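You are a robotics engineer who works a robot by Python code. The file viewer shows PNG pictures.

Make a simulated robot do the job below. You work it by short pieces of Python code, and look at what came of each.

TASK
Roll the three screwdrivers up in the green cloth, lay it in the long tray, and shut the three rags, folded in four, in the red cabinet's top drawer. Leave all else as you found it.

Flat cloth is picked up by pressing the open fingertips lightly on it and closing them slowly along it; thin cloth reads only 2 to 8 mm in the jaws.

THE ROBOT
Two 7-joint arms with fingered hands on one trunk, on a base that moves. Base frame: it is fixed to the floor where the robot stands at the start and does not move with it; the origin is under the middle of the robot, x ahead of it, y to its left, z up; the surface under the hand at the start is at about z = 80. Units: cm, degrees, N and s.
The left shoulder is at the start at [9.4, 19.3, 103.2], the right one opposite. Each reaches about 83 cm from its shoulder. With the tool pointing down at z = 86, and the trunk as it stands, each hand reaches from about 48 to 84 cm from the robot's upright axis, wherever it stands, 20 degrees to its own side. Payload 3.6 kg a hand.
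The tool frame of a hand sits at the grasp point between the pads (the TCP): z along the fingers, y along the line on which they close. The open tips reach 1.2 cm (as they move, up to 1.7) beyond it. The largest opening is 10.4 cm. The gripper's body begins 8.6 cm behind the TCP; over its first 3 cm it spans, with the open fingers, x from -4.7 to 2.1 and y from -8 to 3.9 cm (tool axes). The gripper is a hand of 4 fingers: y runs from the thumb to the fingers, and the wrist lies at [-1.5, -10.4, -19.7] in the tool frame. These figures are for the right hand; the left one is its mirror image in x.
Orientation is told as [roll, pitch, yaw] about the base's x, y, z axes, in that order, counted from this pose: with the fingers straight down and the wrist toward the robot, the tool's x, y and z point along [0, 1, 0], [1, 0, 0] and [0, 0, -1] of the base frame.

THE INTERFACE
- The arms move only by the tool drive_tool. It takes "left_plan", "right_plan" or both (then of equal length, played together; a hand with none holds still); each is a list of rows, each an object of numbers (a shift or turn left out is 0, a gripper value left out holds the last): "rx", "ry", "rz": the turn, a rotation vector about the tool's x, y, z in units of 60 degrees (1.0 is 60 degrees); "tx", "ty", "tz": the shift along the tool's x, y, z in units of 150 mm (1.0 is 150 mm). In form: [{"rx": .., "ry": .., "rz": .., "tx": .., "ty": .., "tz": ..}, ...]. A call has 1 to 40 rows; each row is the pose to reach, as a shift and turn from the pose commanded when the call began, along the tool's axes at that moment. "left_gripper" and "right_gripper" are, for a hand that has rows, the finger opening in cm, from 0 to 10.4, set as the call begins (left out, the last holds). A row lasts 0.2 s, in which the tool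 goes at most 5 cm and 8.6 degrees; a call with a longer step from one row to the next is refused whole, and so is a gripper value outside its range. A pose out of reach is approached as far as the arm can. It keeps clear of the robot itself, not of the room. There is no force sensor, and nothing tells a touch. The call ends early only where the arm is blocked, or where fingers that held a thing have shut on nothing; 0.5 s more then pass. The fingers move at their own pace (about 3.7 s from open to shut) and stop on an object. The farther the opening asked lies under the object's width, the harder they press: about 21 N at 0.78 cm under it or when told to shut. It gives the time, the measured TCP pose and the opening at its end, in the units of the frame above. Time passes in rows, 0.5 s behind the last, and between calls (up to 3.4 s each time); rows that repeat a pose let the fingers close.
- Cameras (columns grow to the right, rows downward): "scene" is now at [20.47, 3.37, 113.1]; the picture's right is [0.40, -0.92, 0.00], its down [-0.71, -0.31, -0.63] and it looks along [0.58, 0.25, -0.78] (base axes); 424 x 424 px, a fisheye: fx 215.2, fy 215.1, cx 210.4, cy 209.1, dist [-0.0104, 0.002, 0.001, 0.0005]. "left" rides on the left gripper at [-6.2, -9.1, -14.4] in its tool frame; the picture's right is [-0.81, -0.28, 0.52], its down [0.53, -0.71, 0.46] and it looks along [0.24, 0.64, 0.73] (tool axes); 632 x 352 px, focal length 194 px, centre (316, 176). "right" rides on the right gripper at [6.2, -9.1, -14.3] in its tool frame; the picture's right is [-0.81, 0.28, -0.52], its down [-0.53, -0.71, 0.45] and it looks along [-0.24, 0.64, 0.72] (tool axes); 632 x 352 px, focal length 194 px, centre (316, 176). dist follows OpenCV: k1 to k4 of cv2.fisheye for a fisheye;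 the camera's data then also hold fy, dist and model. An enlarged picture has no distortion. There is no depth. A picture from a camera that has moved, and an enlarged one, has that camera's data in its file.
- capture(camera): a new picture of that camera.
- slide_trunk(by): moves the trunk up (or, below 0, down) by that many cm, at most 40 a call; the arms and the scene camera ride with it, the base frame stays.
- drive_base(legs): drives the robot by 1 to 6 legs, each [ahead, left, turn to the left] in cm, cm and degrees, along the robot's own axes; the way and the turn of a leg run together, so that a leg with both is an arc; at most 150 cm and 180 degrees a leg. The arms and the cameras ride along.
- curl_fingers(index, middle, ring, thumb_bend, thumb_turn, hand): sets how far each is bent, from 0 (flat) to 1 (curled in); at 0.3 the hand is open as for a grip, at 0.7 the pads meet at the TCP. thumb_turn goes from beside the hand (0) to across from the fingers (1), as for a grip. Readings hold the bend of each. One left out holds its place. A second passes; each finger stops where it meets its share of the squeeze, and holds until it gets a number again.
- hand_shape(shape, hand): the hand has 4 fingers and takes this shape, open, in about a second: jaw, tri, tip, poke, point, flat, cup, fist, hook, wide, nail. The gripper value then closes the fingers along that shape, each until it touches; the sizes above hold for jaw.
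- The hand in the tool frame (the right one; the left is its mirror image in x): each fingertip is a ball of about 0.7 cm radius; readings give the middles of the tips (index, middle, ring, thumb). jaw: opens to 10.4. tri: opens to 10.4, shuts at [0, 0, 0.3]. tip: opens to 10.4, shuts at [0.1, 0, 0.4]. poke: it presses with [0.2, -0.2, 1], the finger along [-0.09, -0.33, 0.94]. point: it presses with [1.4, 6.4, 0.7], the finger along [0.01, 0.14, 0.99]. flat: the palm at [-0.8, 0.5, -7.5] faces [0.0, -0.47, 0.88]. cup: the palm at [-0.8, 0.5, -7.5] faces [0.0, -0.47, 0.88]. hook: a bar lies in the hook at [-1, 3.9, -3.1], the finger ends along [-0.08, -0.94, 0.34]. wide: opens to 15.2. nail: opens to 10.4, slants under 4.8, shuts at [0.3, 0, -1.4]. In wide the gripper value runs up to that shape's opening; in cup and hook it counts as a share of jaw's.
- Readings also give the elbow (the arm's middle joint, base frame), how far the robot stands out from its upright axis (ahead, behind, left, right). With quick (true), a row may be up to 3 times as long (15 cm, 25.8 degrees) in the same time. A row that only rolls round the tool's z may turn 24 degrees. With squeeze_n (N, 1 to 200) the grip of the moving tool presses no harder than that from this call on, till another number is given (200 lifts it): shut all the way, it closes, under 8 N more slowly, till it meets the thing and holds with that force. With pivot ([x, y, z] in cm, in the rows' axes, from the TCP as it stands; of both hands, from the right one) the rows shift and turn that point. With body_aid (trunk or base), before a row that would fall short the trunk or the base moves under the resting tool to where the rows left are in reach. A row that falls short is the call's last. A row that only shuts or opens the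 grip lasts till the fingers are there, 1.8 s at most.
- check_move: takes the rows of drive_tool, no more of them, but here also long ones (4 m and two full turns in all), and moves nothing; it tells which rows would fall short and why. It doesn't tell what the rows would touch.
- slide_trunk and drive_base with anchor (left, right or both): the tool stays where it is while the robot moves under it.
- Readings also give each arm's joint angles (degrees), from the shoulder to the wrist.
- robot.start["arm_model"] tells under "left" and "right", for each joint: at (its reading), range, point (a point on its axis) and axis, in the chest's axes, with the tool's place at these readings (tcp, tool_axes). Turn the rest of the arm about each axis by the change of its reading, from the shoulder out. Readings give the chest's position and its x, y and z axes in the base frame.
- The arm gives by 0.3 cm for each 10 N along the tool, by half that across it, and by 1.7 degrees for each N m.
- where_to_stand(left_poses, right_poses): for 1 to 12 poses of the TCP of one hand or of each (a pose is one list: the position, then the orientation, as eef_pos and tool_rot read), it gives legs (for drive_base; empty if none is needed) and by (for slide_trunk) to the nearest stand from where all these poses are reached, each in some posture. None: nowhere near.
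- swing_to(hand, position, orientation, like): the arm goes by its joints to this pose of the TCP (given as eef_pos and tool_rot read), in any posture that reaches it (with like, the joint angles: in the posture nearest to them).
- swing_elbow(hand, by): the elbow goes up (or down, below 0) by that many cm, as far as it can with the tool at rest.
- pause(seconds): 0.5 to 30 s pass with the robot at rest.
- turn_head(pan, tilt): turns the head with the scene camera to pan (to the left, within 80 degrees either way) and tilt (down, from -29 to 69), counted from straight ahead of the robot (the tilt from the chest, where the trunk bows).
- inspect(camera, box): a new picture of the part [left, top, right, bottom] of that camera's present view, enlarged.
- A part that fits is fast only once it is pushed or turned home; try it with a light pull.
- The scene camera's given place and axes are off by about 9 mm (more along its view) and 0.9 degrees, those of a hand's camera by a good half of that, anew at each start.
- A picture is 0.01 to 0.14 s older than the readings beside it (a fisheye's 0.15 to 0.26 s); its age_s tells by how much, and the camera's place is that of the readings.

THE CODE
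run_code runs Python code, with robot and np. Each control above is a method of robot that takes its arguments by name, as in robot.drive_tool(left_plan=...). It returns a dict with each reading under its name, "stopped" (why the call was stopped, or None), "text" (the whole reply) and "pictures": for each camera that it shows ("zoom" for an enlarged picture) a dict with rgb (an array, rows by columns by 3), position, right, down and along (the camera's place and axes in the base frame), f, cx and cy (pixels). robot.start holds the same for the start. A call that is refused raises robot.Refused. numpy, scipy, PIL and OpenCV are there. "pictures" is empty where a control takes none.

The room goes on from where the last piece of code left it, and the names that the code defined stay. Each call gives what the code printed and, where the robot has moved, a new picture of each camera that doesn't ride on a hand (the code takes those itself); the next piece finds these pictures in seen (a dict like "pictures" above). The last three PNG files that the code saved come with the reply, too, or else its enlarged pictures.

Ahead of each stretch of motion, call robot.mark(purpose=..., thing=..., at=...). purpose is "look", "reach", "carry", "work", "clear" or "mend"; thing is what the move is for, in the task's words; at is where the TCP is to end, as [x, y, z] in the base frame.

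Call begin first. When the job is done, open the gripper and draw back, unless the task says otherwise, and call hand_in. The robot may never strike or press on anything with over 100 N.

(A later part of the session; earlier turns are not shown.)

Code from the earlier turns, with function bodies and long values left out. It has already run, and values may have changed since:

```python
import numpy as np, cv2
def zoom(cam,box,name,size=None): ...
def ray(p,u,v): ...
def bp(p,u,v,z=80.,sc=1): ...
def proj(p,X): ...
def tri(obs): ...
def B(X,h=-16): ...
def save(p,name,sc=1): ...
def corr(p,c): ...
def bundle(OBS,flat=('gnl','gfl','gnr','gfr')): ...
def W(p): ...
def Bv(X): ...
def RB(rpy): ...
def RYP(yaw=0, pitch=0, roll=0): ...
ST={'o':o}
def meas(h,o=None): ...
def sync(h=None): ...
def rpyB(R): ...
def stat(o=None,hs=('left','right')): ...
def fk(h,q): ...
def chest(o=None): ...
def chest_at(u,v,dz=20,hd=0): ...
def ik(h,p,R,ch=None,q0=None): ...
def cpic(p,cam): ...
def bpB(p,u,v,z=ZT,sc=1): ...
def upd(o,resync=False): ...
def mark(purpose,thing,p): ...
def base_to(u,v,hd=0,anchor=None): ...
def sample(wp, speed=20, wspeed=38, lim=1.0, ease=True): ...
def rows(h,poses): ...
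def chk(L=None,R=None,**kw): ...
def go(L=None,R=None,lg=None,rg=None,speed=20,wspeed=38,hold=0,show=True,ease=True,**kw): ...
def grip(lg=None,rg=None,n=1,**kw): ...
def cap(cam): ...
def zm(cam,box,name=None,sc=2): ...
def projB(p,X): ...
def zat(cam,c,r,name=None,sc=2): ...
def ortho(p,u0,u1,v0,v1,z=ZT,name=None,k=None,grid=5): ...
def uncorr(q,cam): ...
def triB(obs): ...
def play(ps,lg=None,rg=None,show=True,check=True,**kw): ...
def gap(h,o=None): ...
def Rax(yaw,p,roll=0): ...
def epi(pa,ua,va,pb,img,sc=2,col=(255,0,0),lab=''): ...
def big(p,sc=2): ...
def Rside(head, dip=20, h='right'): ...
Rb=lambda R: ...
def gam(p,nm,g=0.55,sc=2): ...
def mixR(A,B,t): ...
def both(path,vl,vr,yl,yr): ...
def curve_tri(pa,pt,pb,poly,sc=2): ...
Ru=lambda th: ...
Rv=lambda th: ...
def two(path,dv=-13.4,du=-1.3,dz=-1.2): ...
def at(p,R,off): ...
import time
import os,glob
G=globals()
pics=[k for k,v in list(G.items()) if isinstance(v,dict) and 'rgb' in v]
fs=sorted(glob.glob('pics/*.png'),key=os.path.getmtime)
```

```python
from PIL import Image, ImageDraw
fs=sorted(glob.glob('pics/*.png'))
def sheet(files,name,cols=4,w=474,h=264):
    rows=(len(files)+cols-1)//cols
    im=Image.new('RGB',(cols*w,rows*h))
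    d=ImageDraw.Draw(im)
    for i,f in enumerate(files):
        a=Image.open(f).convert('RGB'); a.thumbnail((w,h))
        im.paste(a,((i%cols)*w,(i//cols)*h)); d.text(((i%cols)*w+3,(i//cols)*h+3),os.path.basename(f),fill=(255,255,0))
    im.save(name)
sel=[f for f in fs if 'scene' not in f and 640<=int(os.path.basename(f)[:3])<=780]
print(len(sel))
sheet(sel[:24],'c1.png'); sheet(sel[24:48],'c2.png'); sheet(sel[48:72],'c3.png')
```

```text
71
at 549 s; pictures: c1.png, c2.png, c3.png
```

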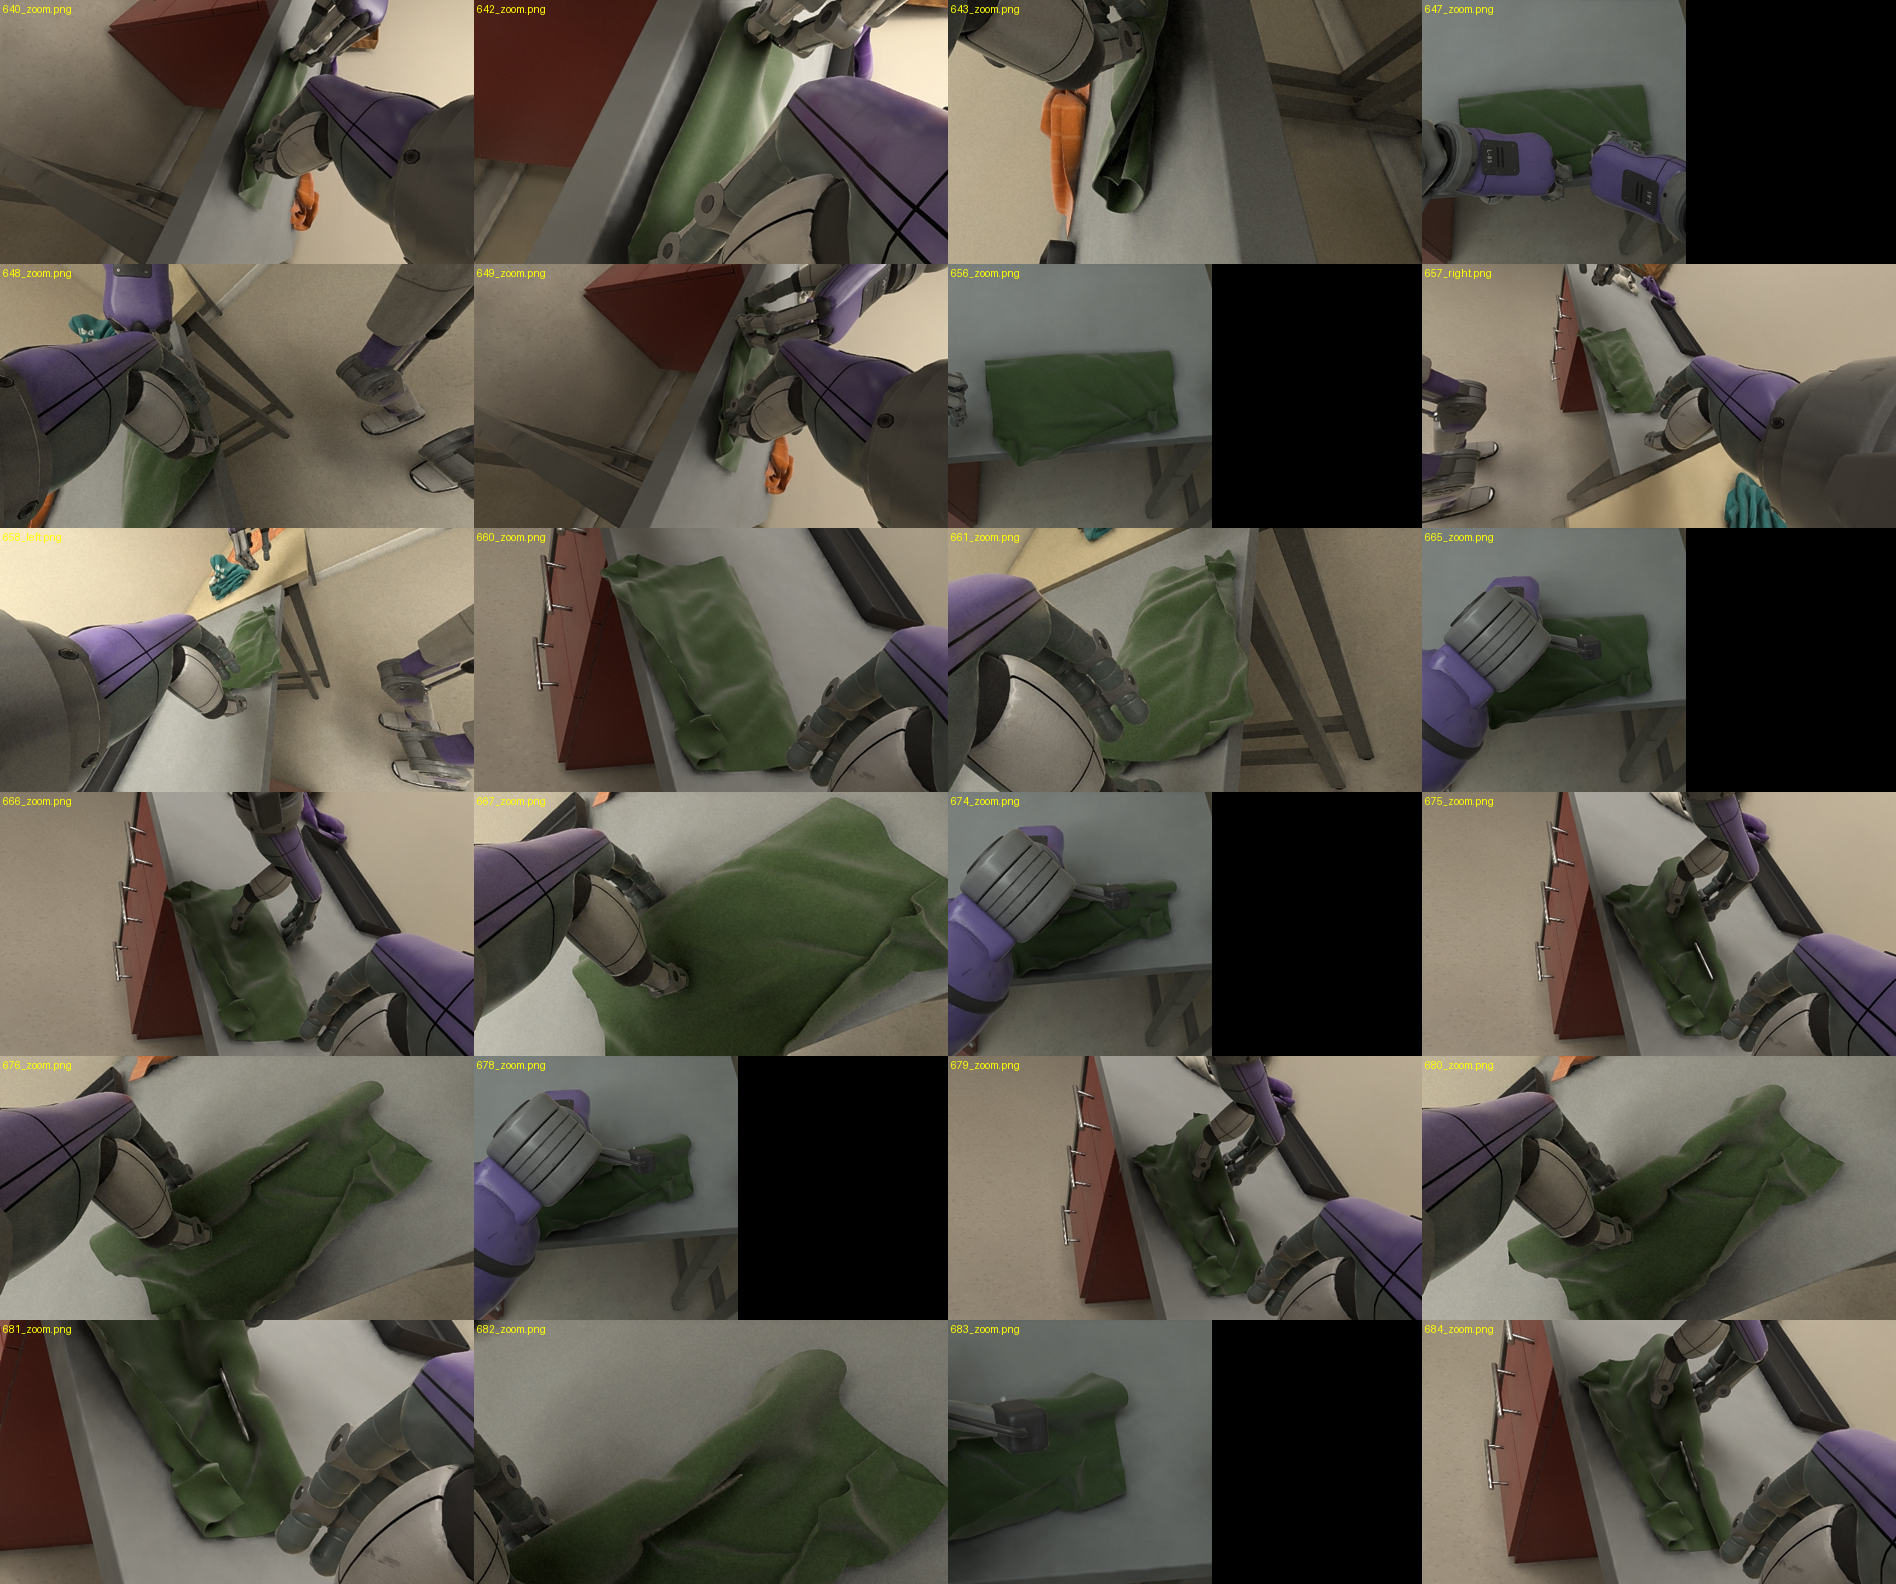

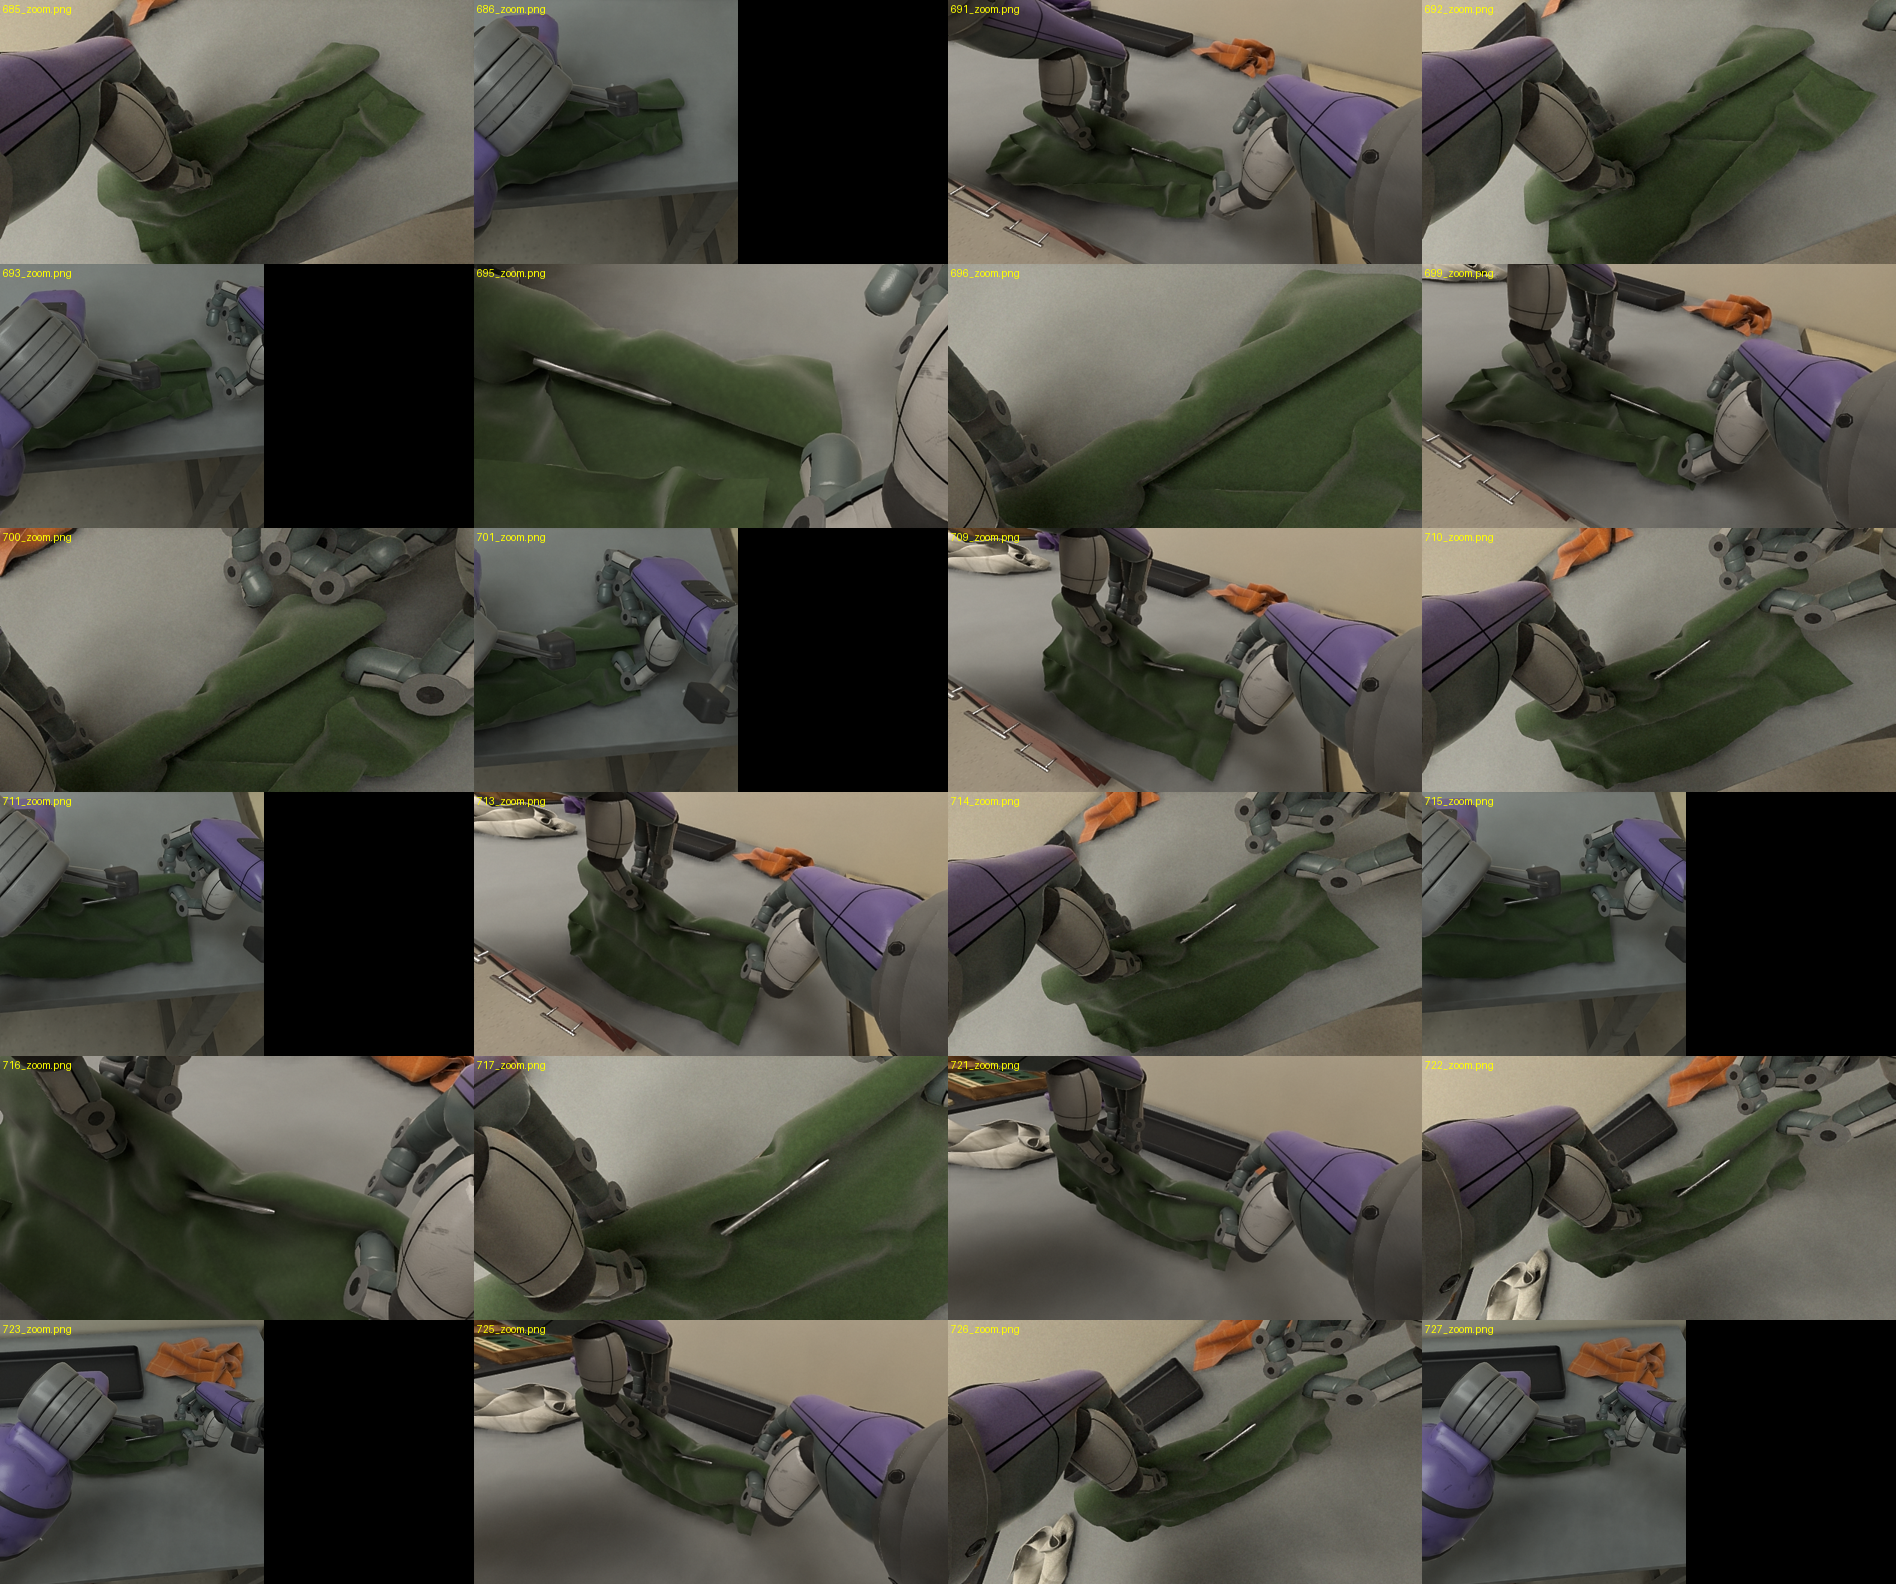

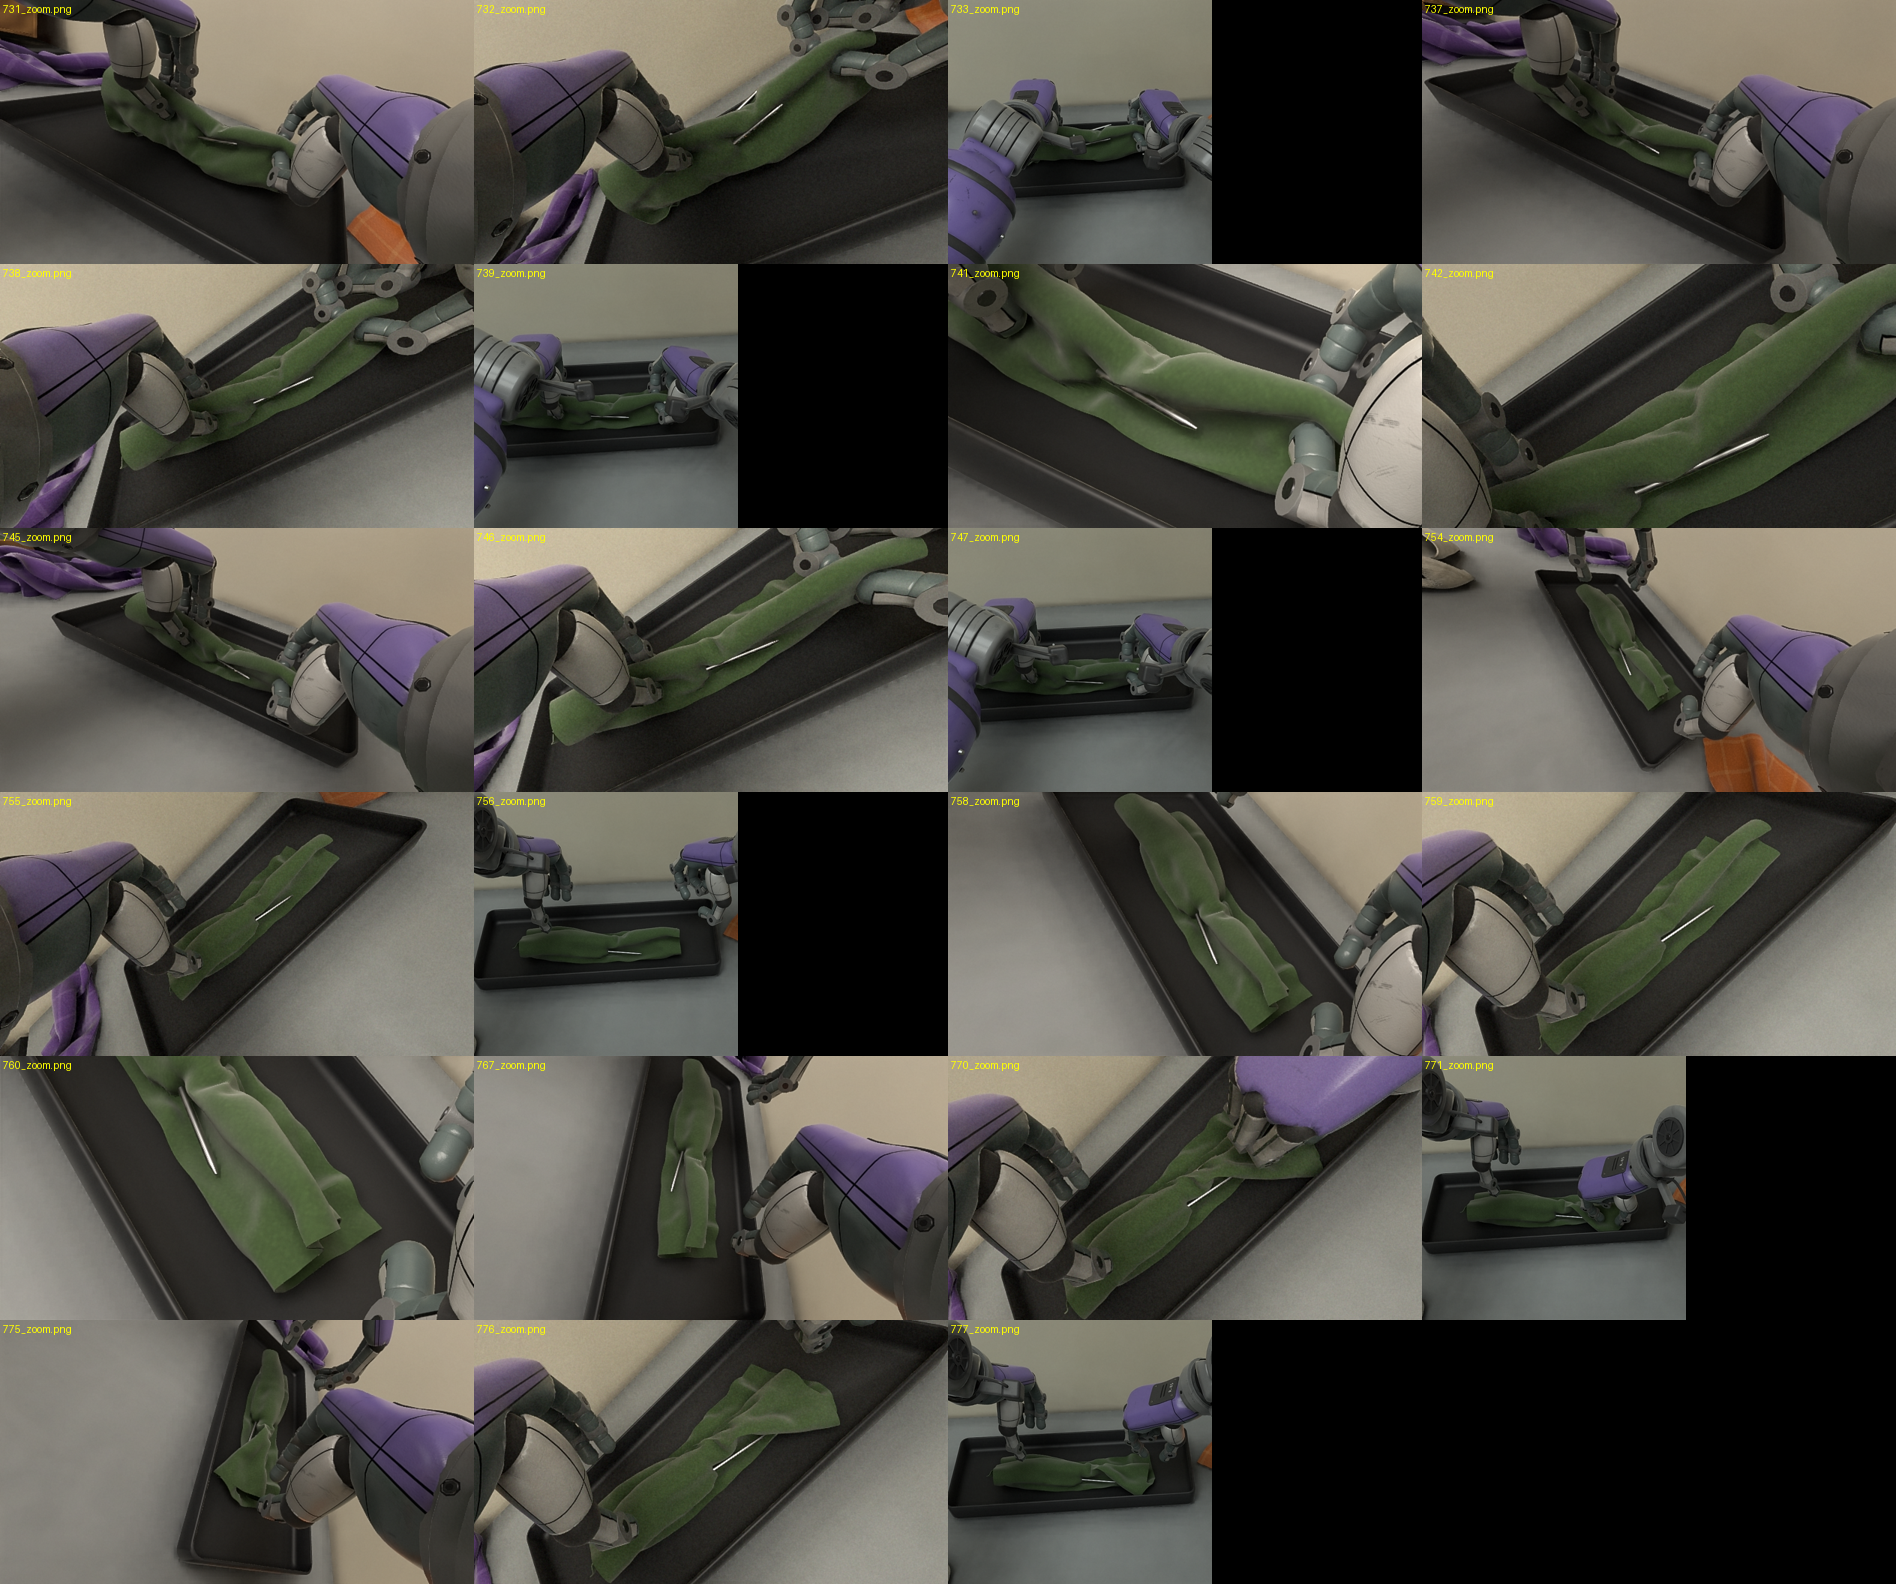

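```python
sel=[f for f in fs if 'scene' not in f and 540<=int(os.path.basename(f)[:3])<640]
print(len(sel))
sheet(sel[-48:-24],'c1.png'); sheet(sel[-24:],'c2.png')
```

```text
44
at 549 s; pictures: c1.png, c2.png
```

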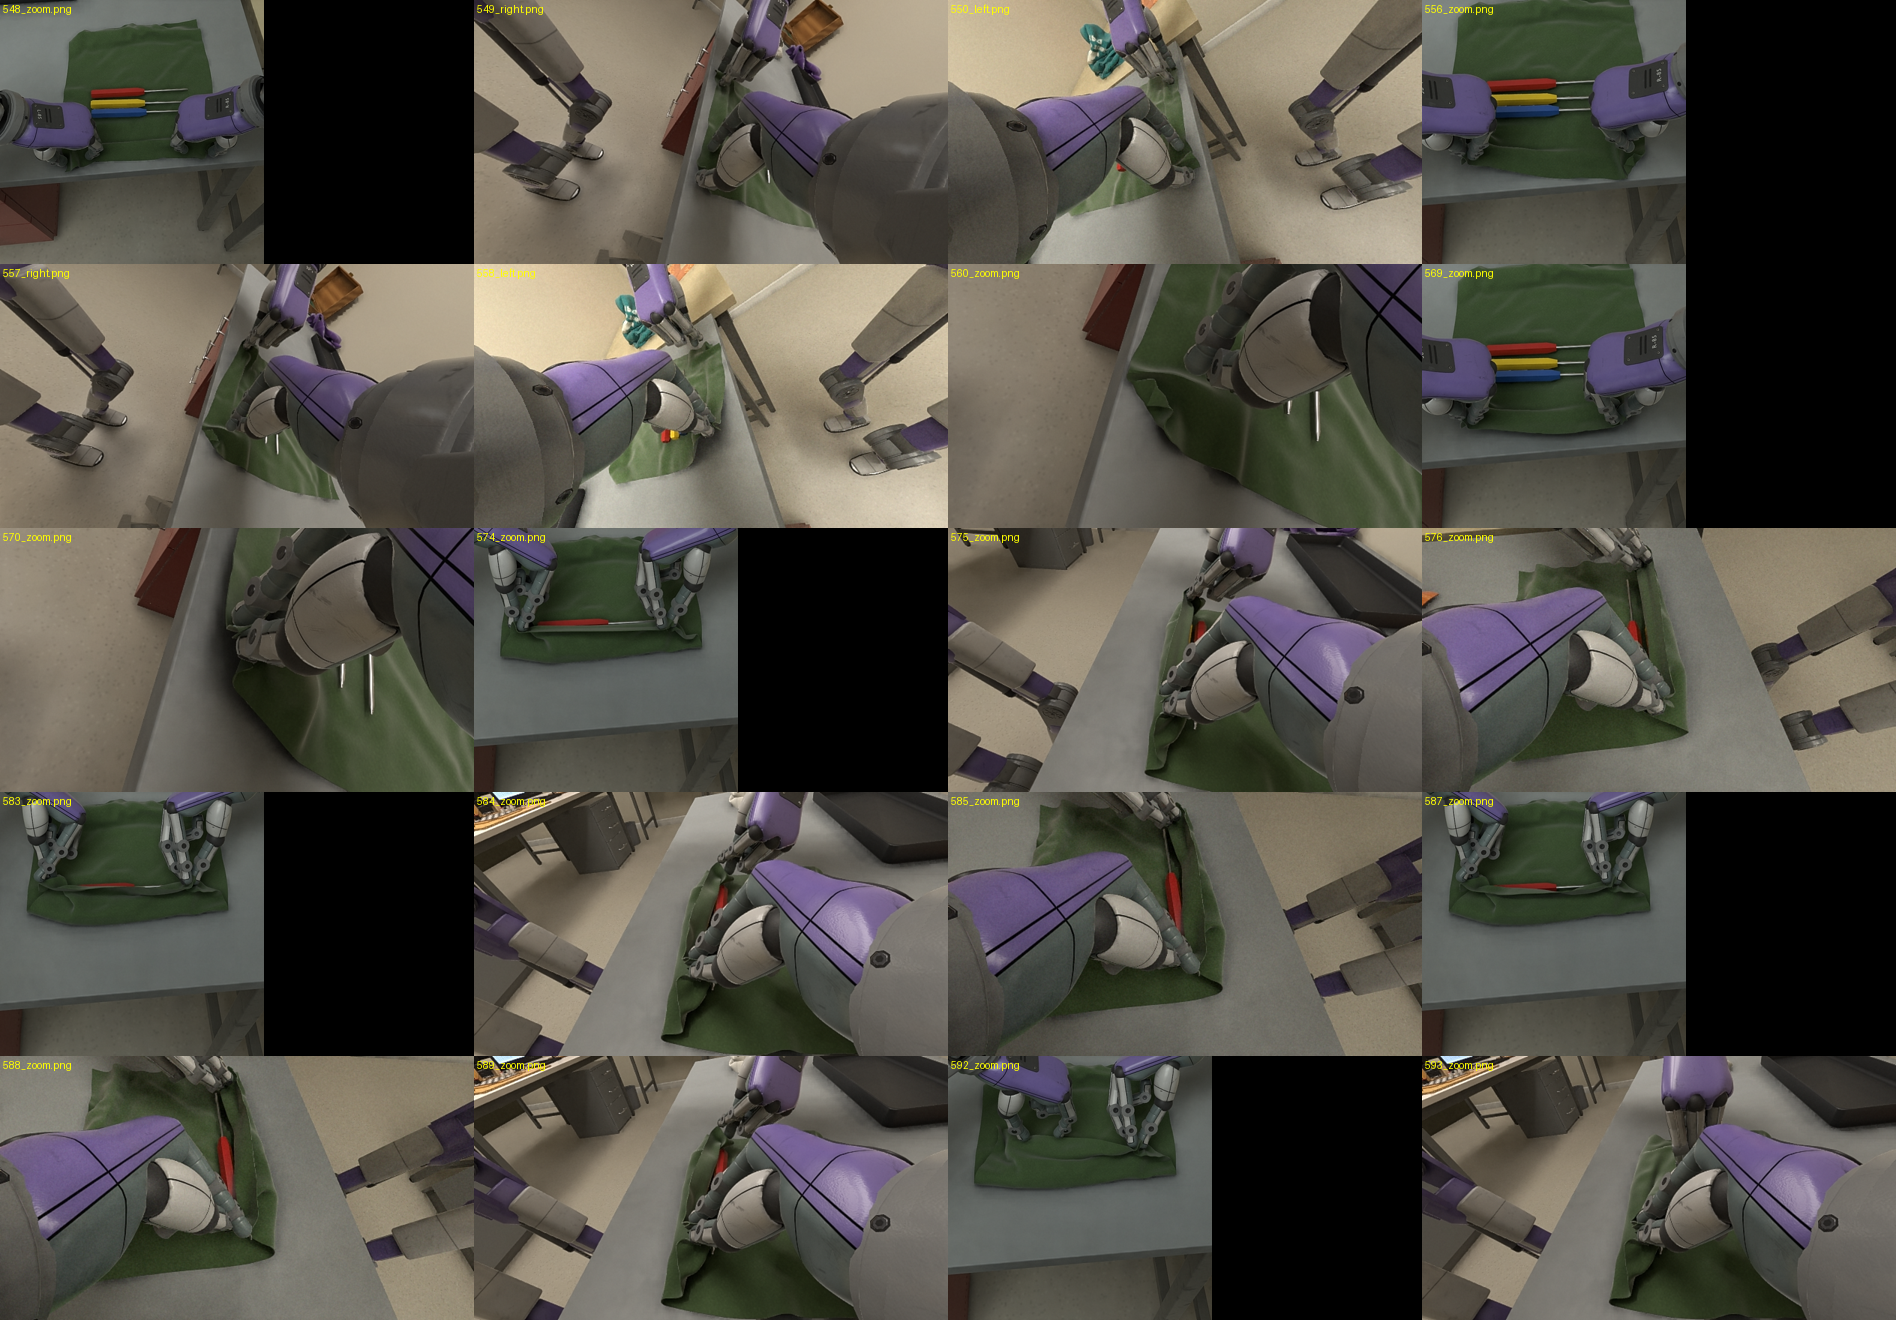

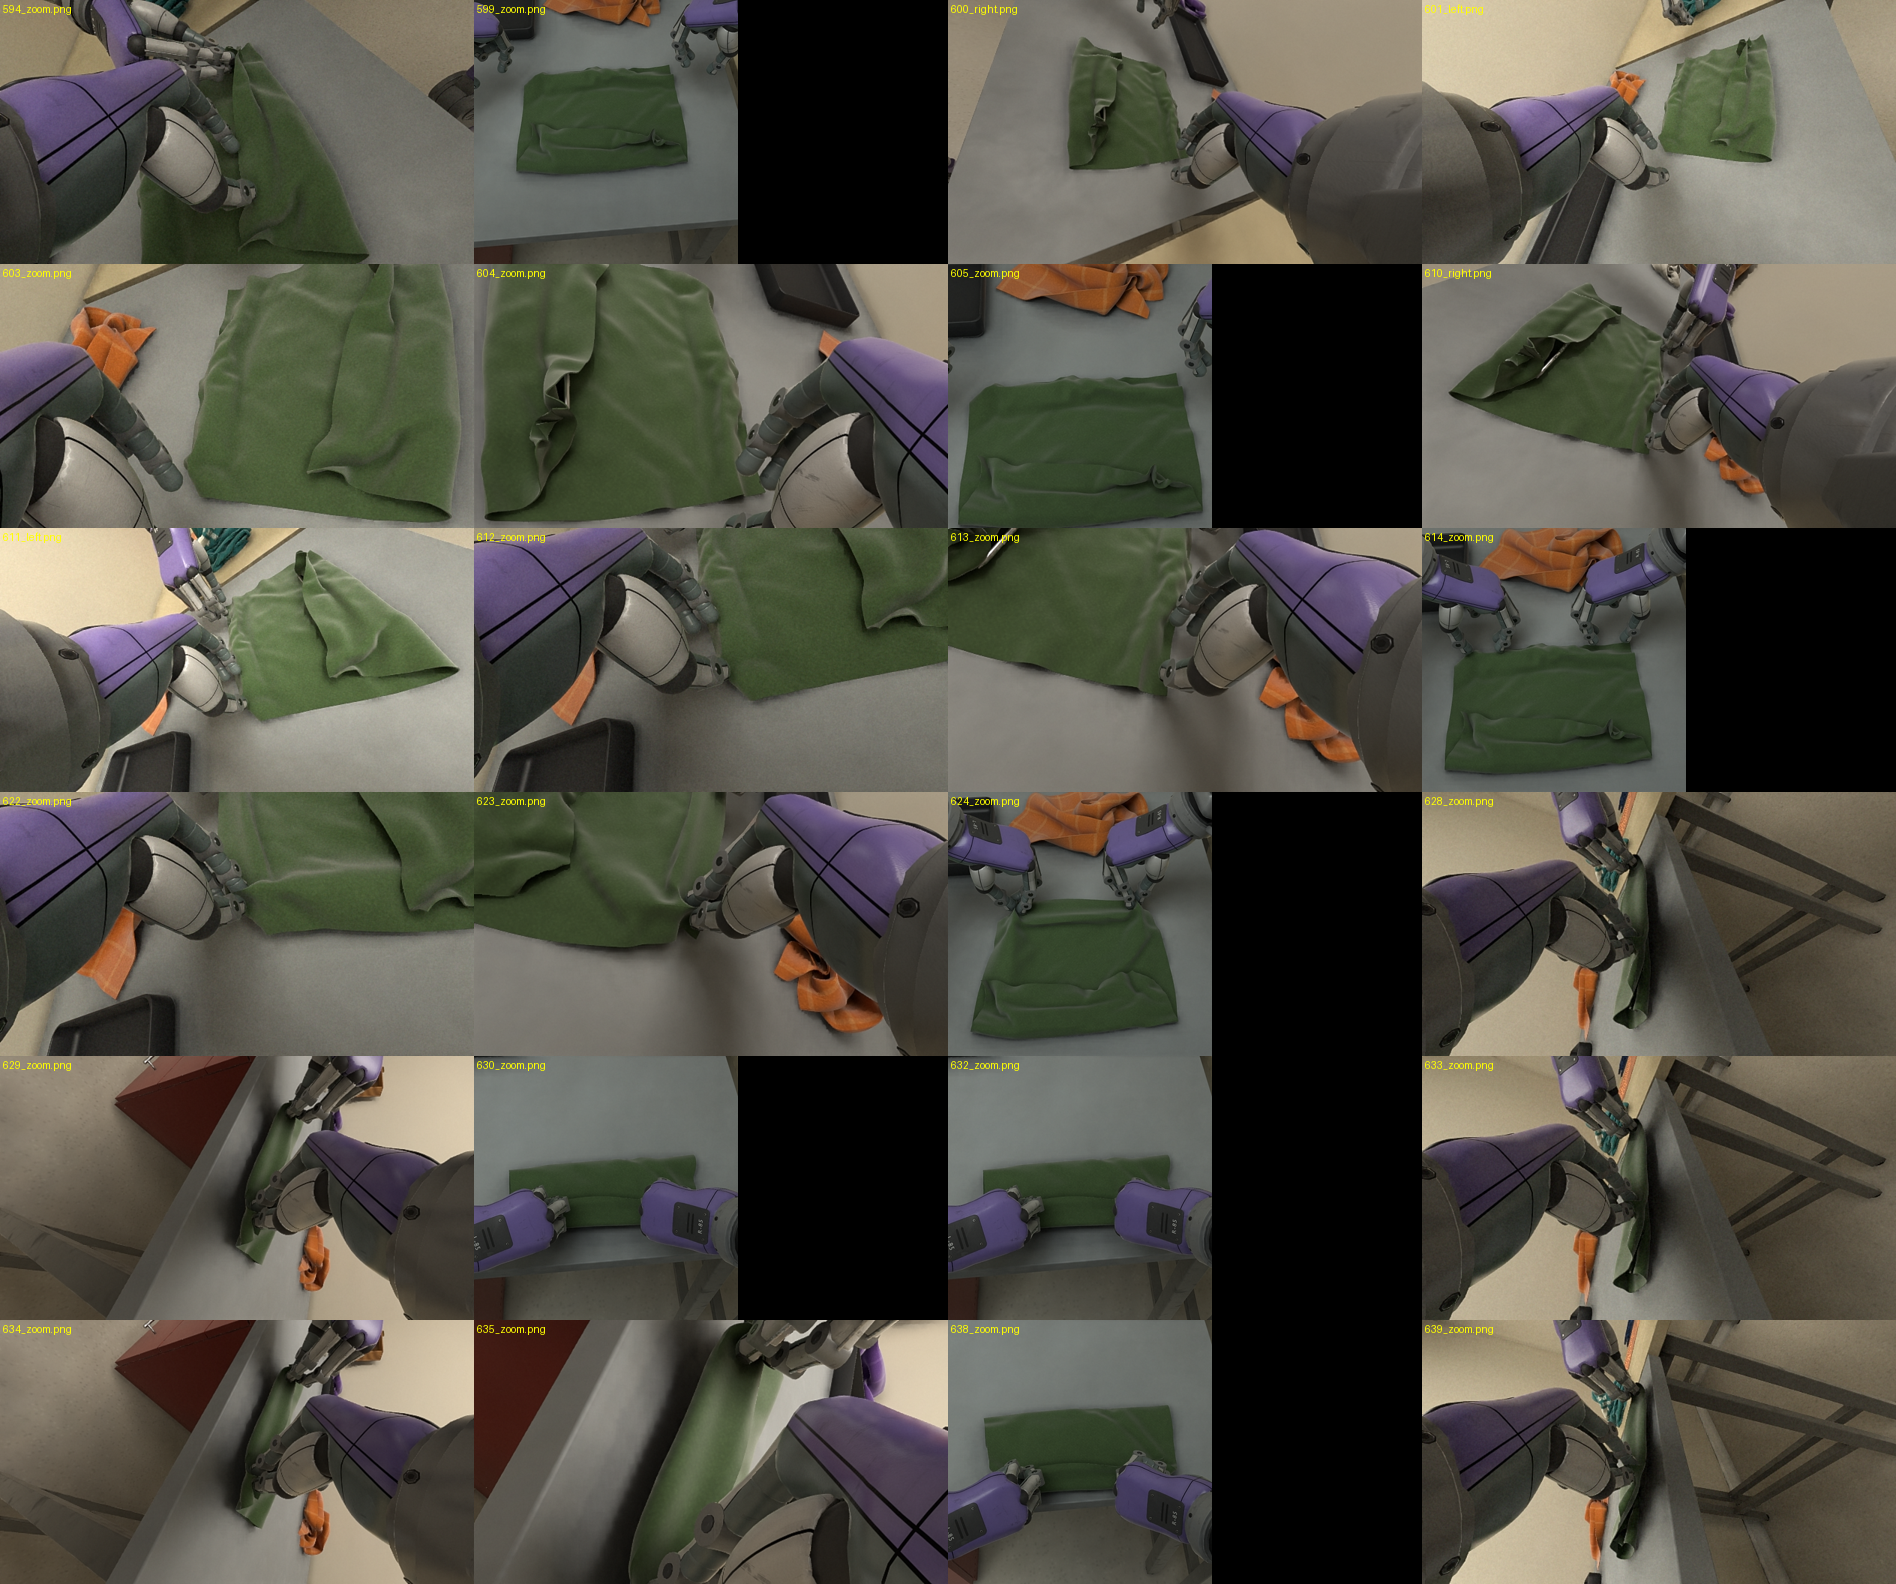

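```python
def f_(n): return [f for f in fs if os.path.basename(f).startswith('%03d'%n)][0]
sheet([f_(n) for n in (604,643,660,667,676,681)],'c1.png',cols=2,w=948,h=528)
sel=[f for f in fs if 'scene' not in f and 225<=int(os.path.basename(f)[:3])<400]
print(len(sel))
sheet(sel[::2][:36],'c2.png',cols=4)
```

```text
68
at 549 s; pictures: c1.png
```

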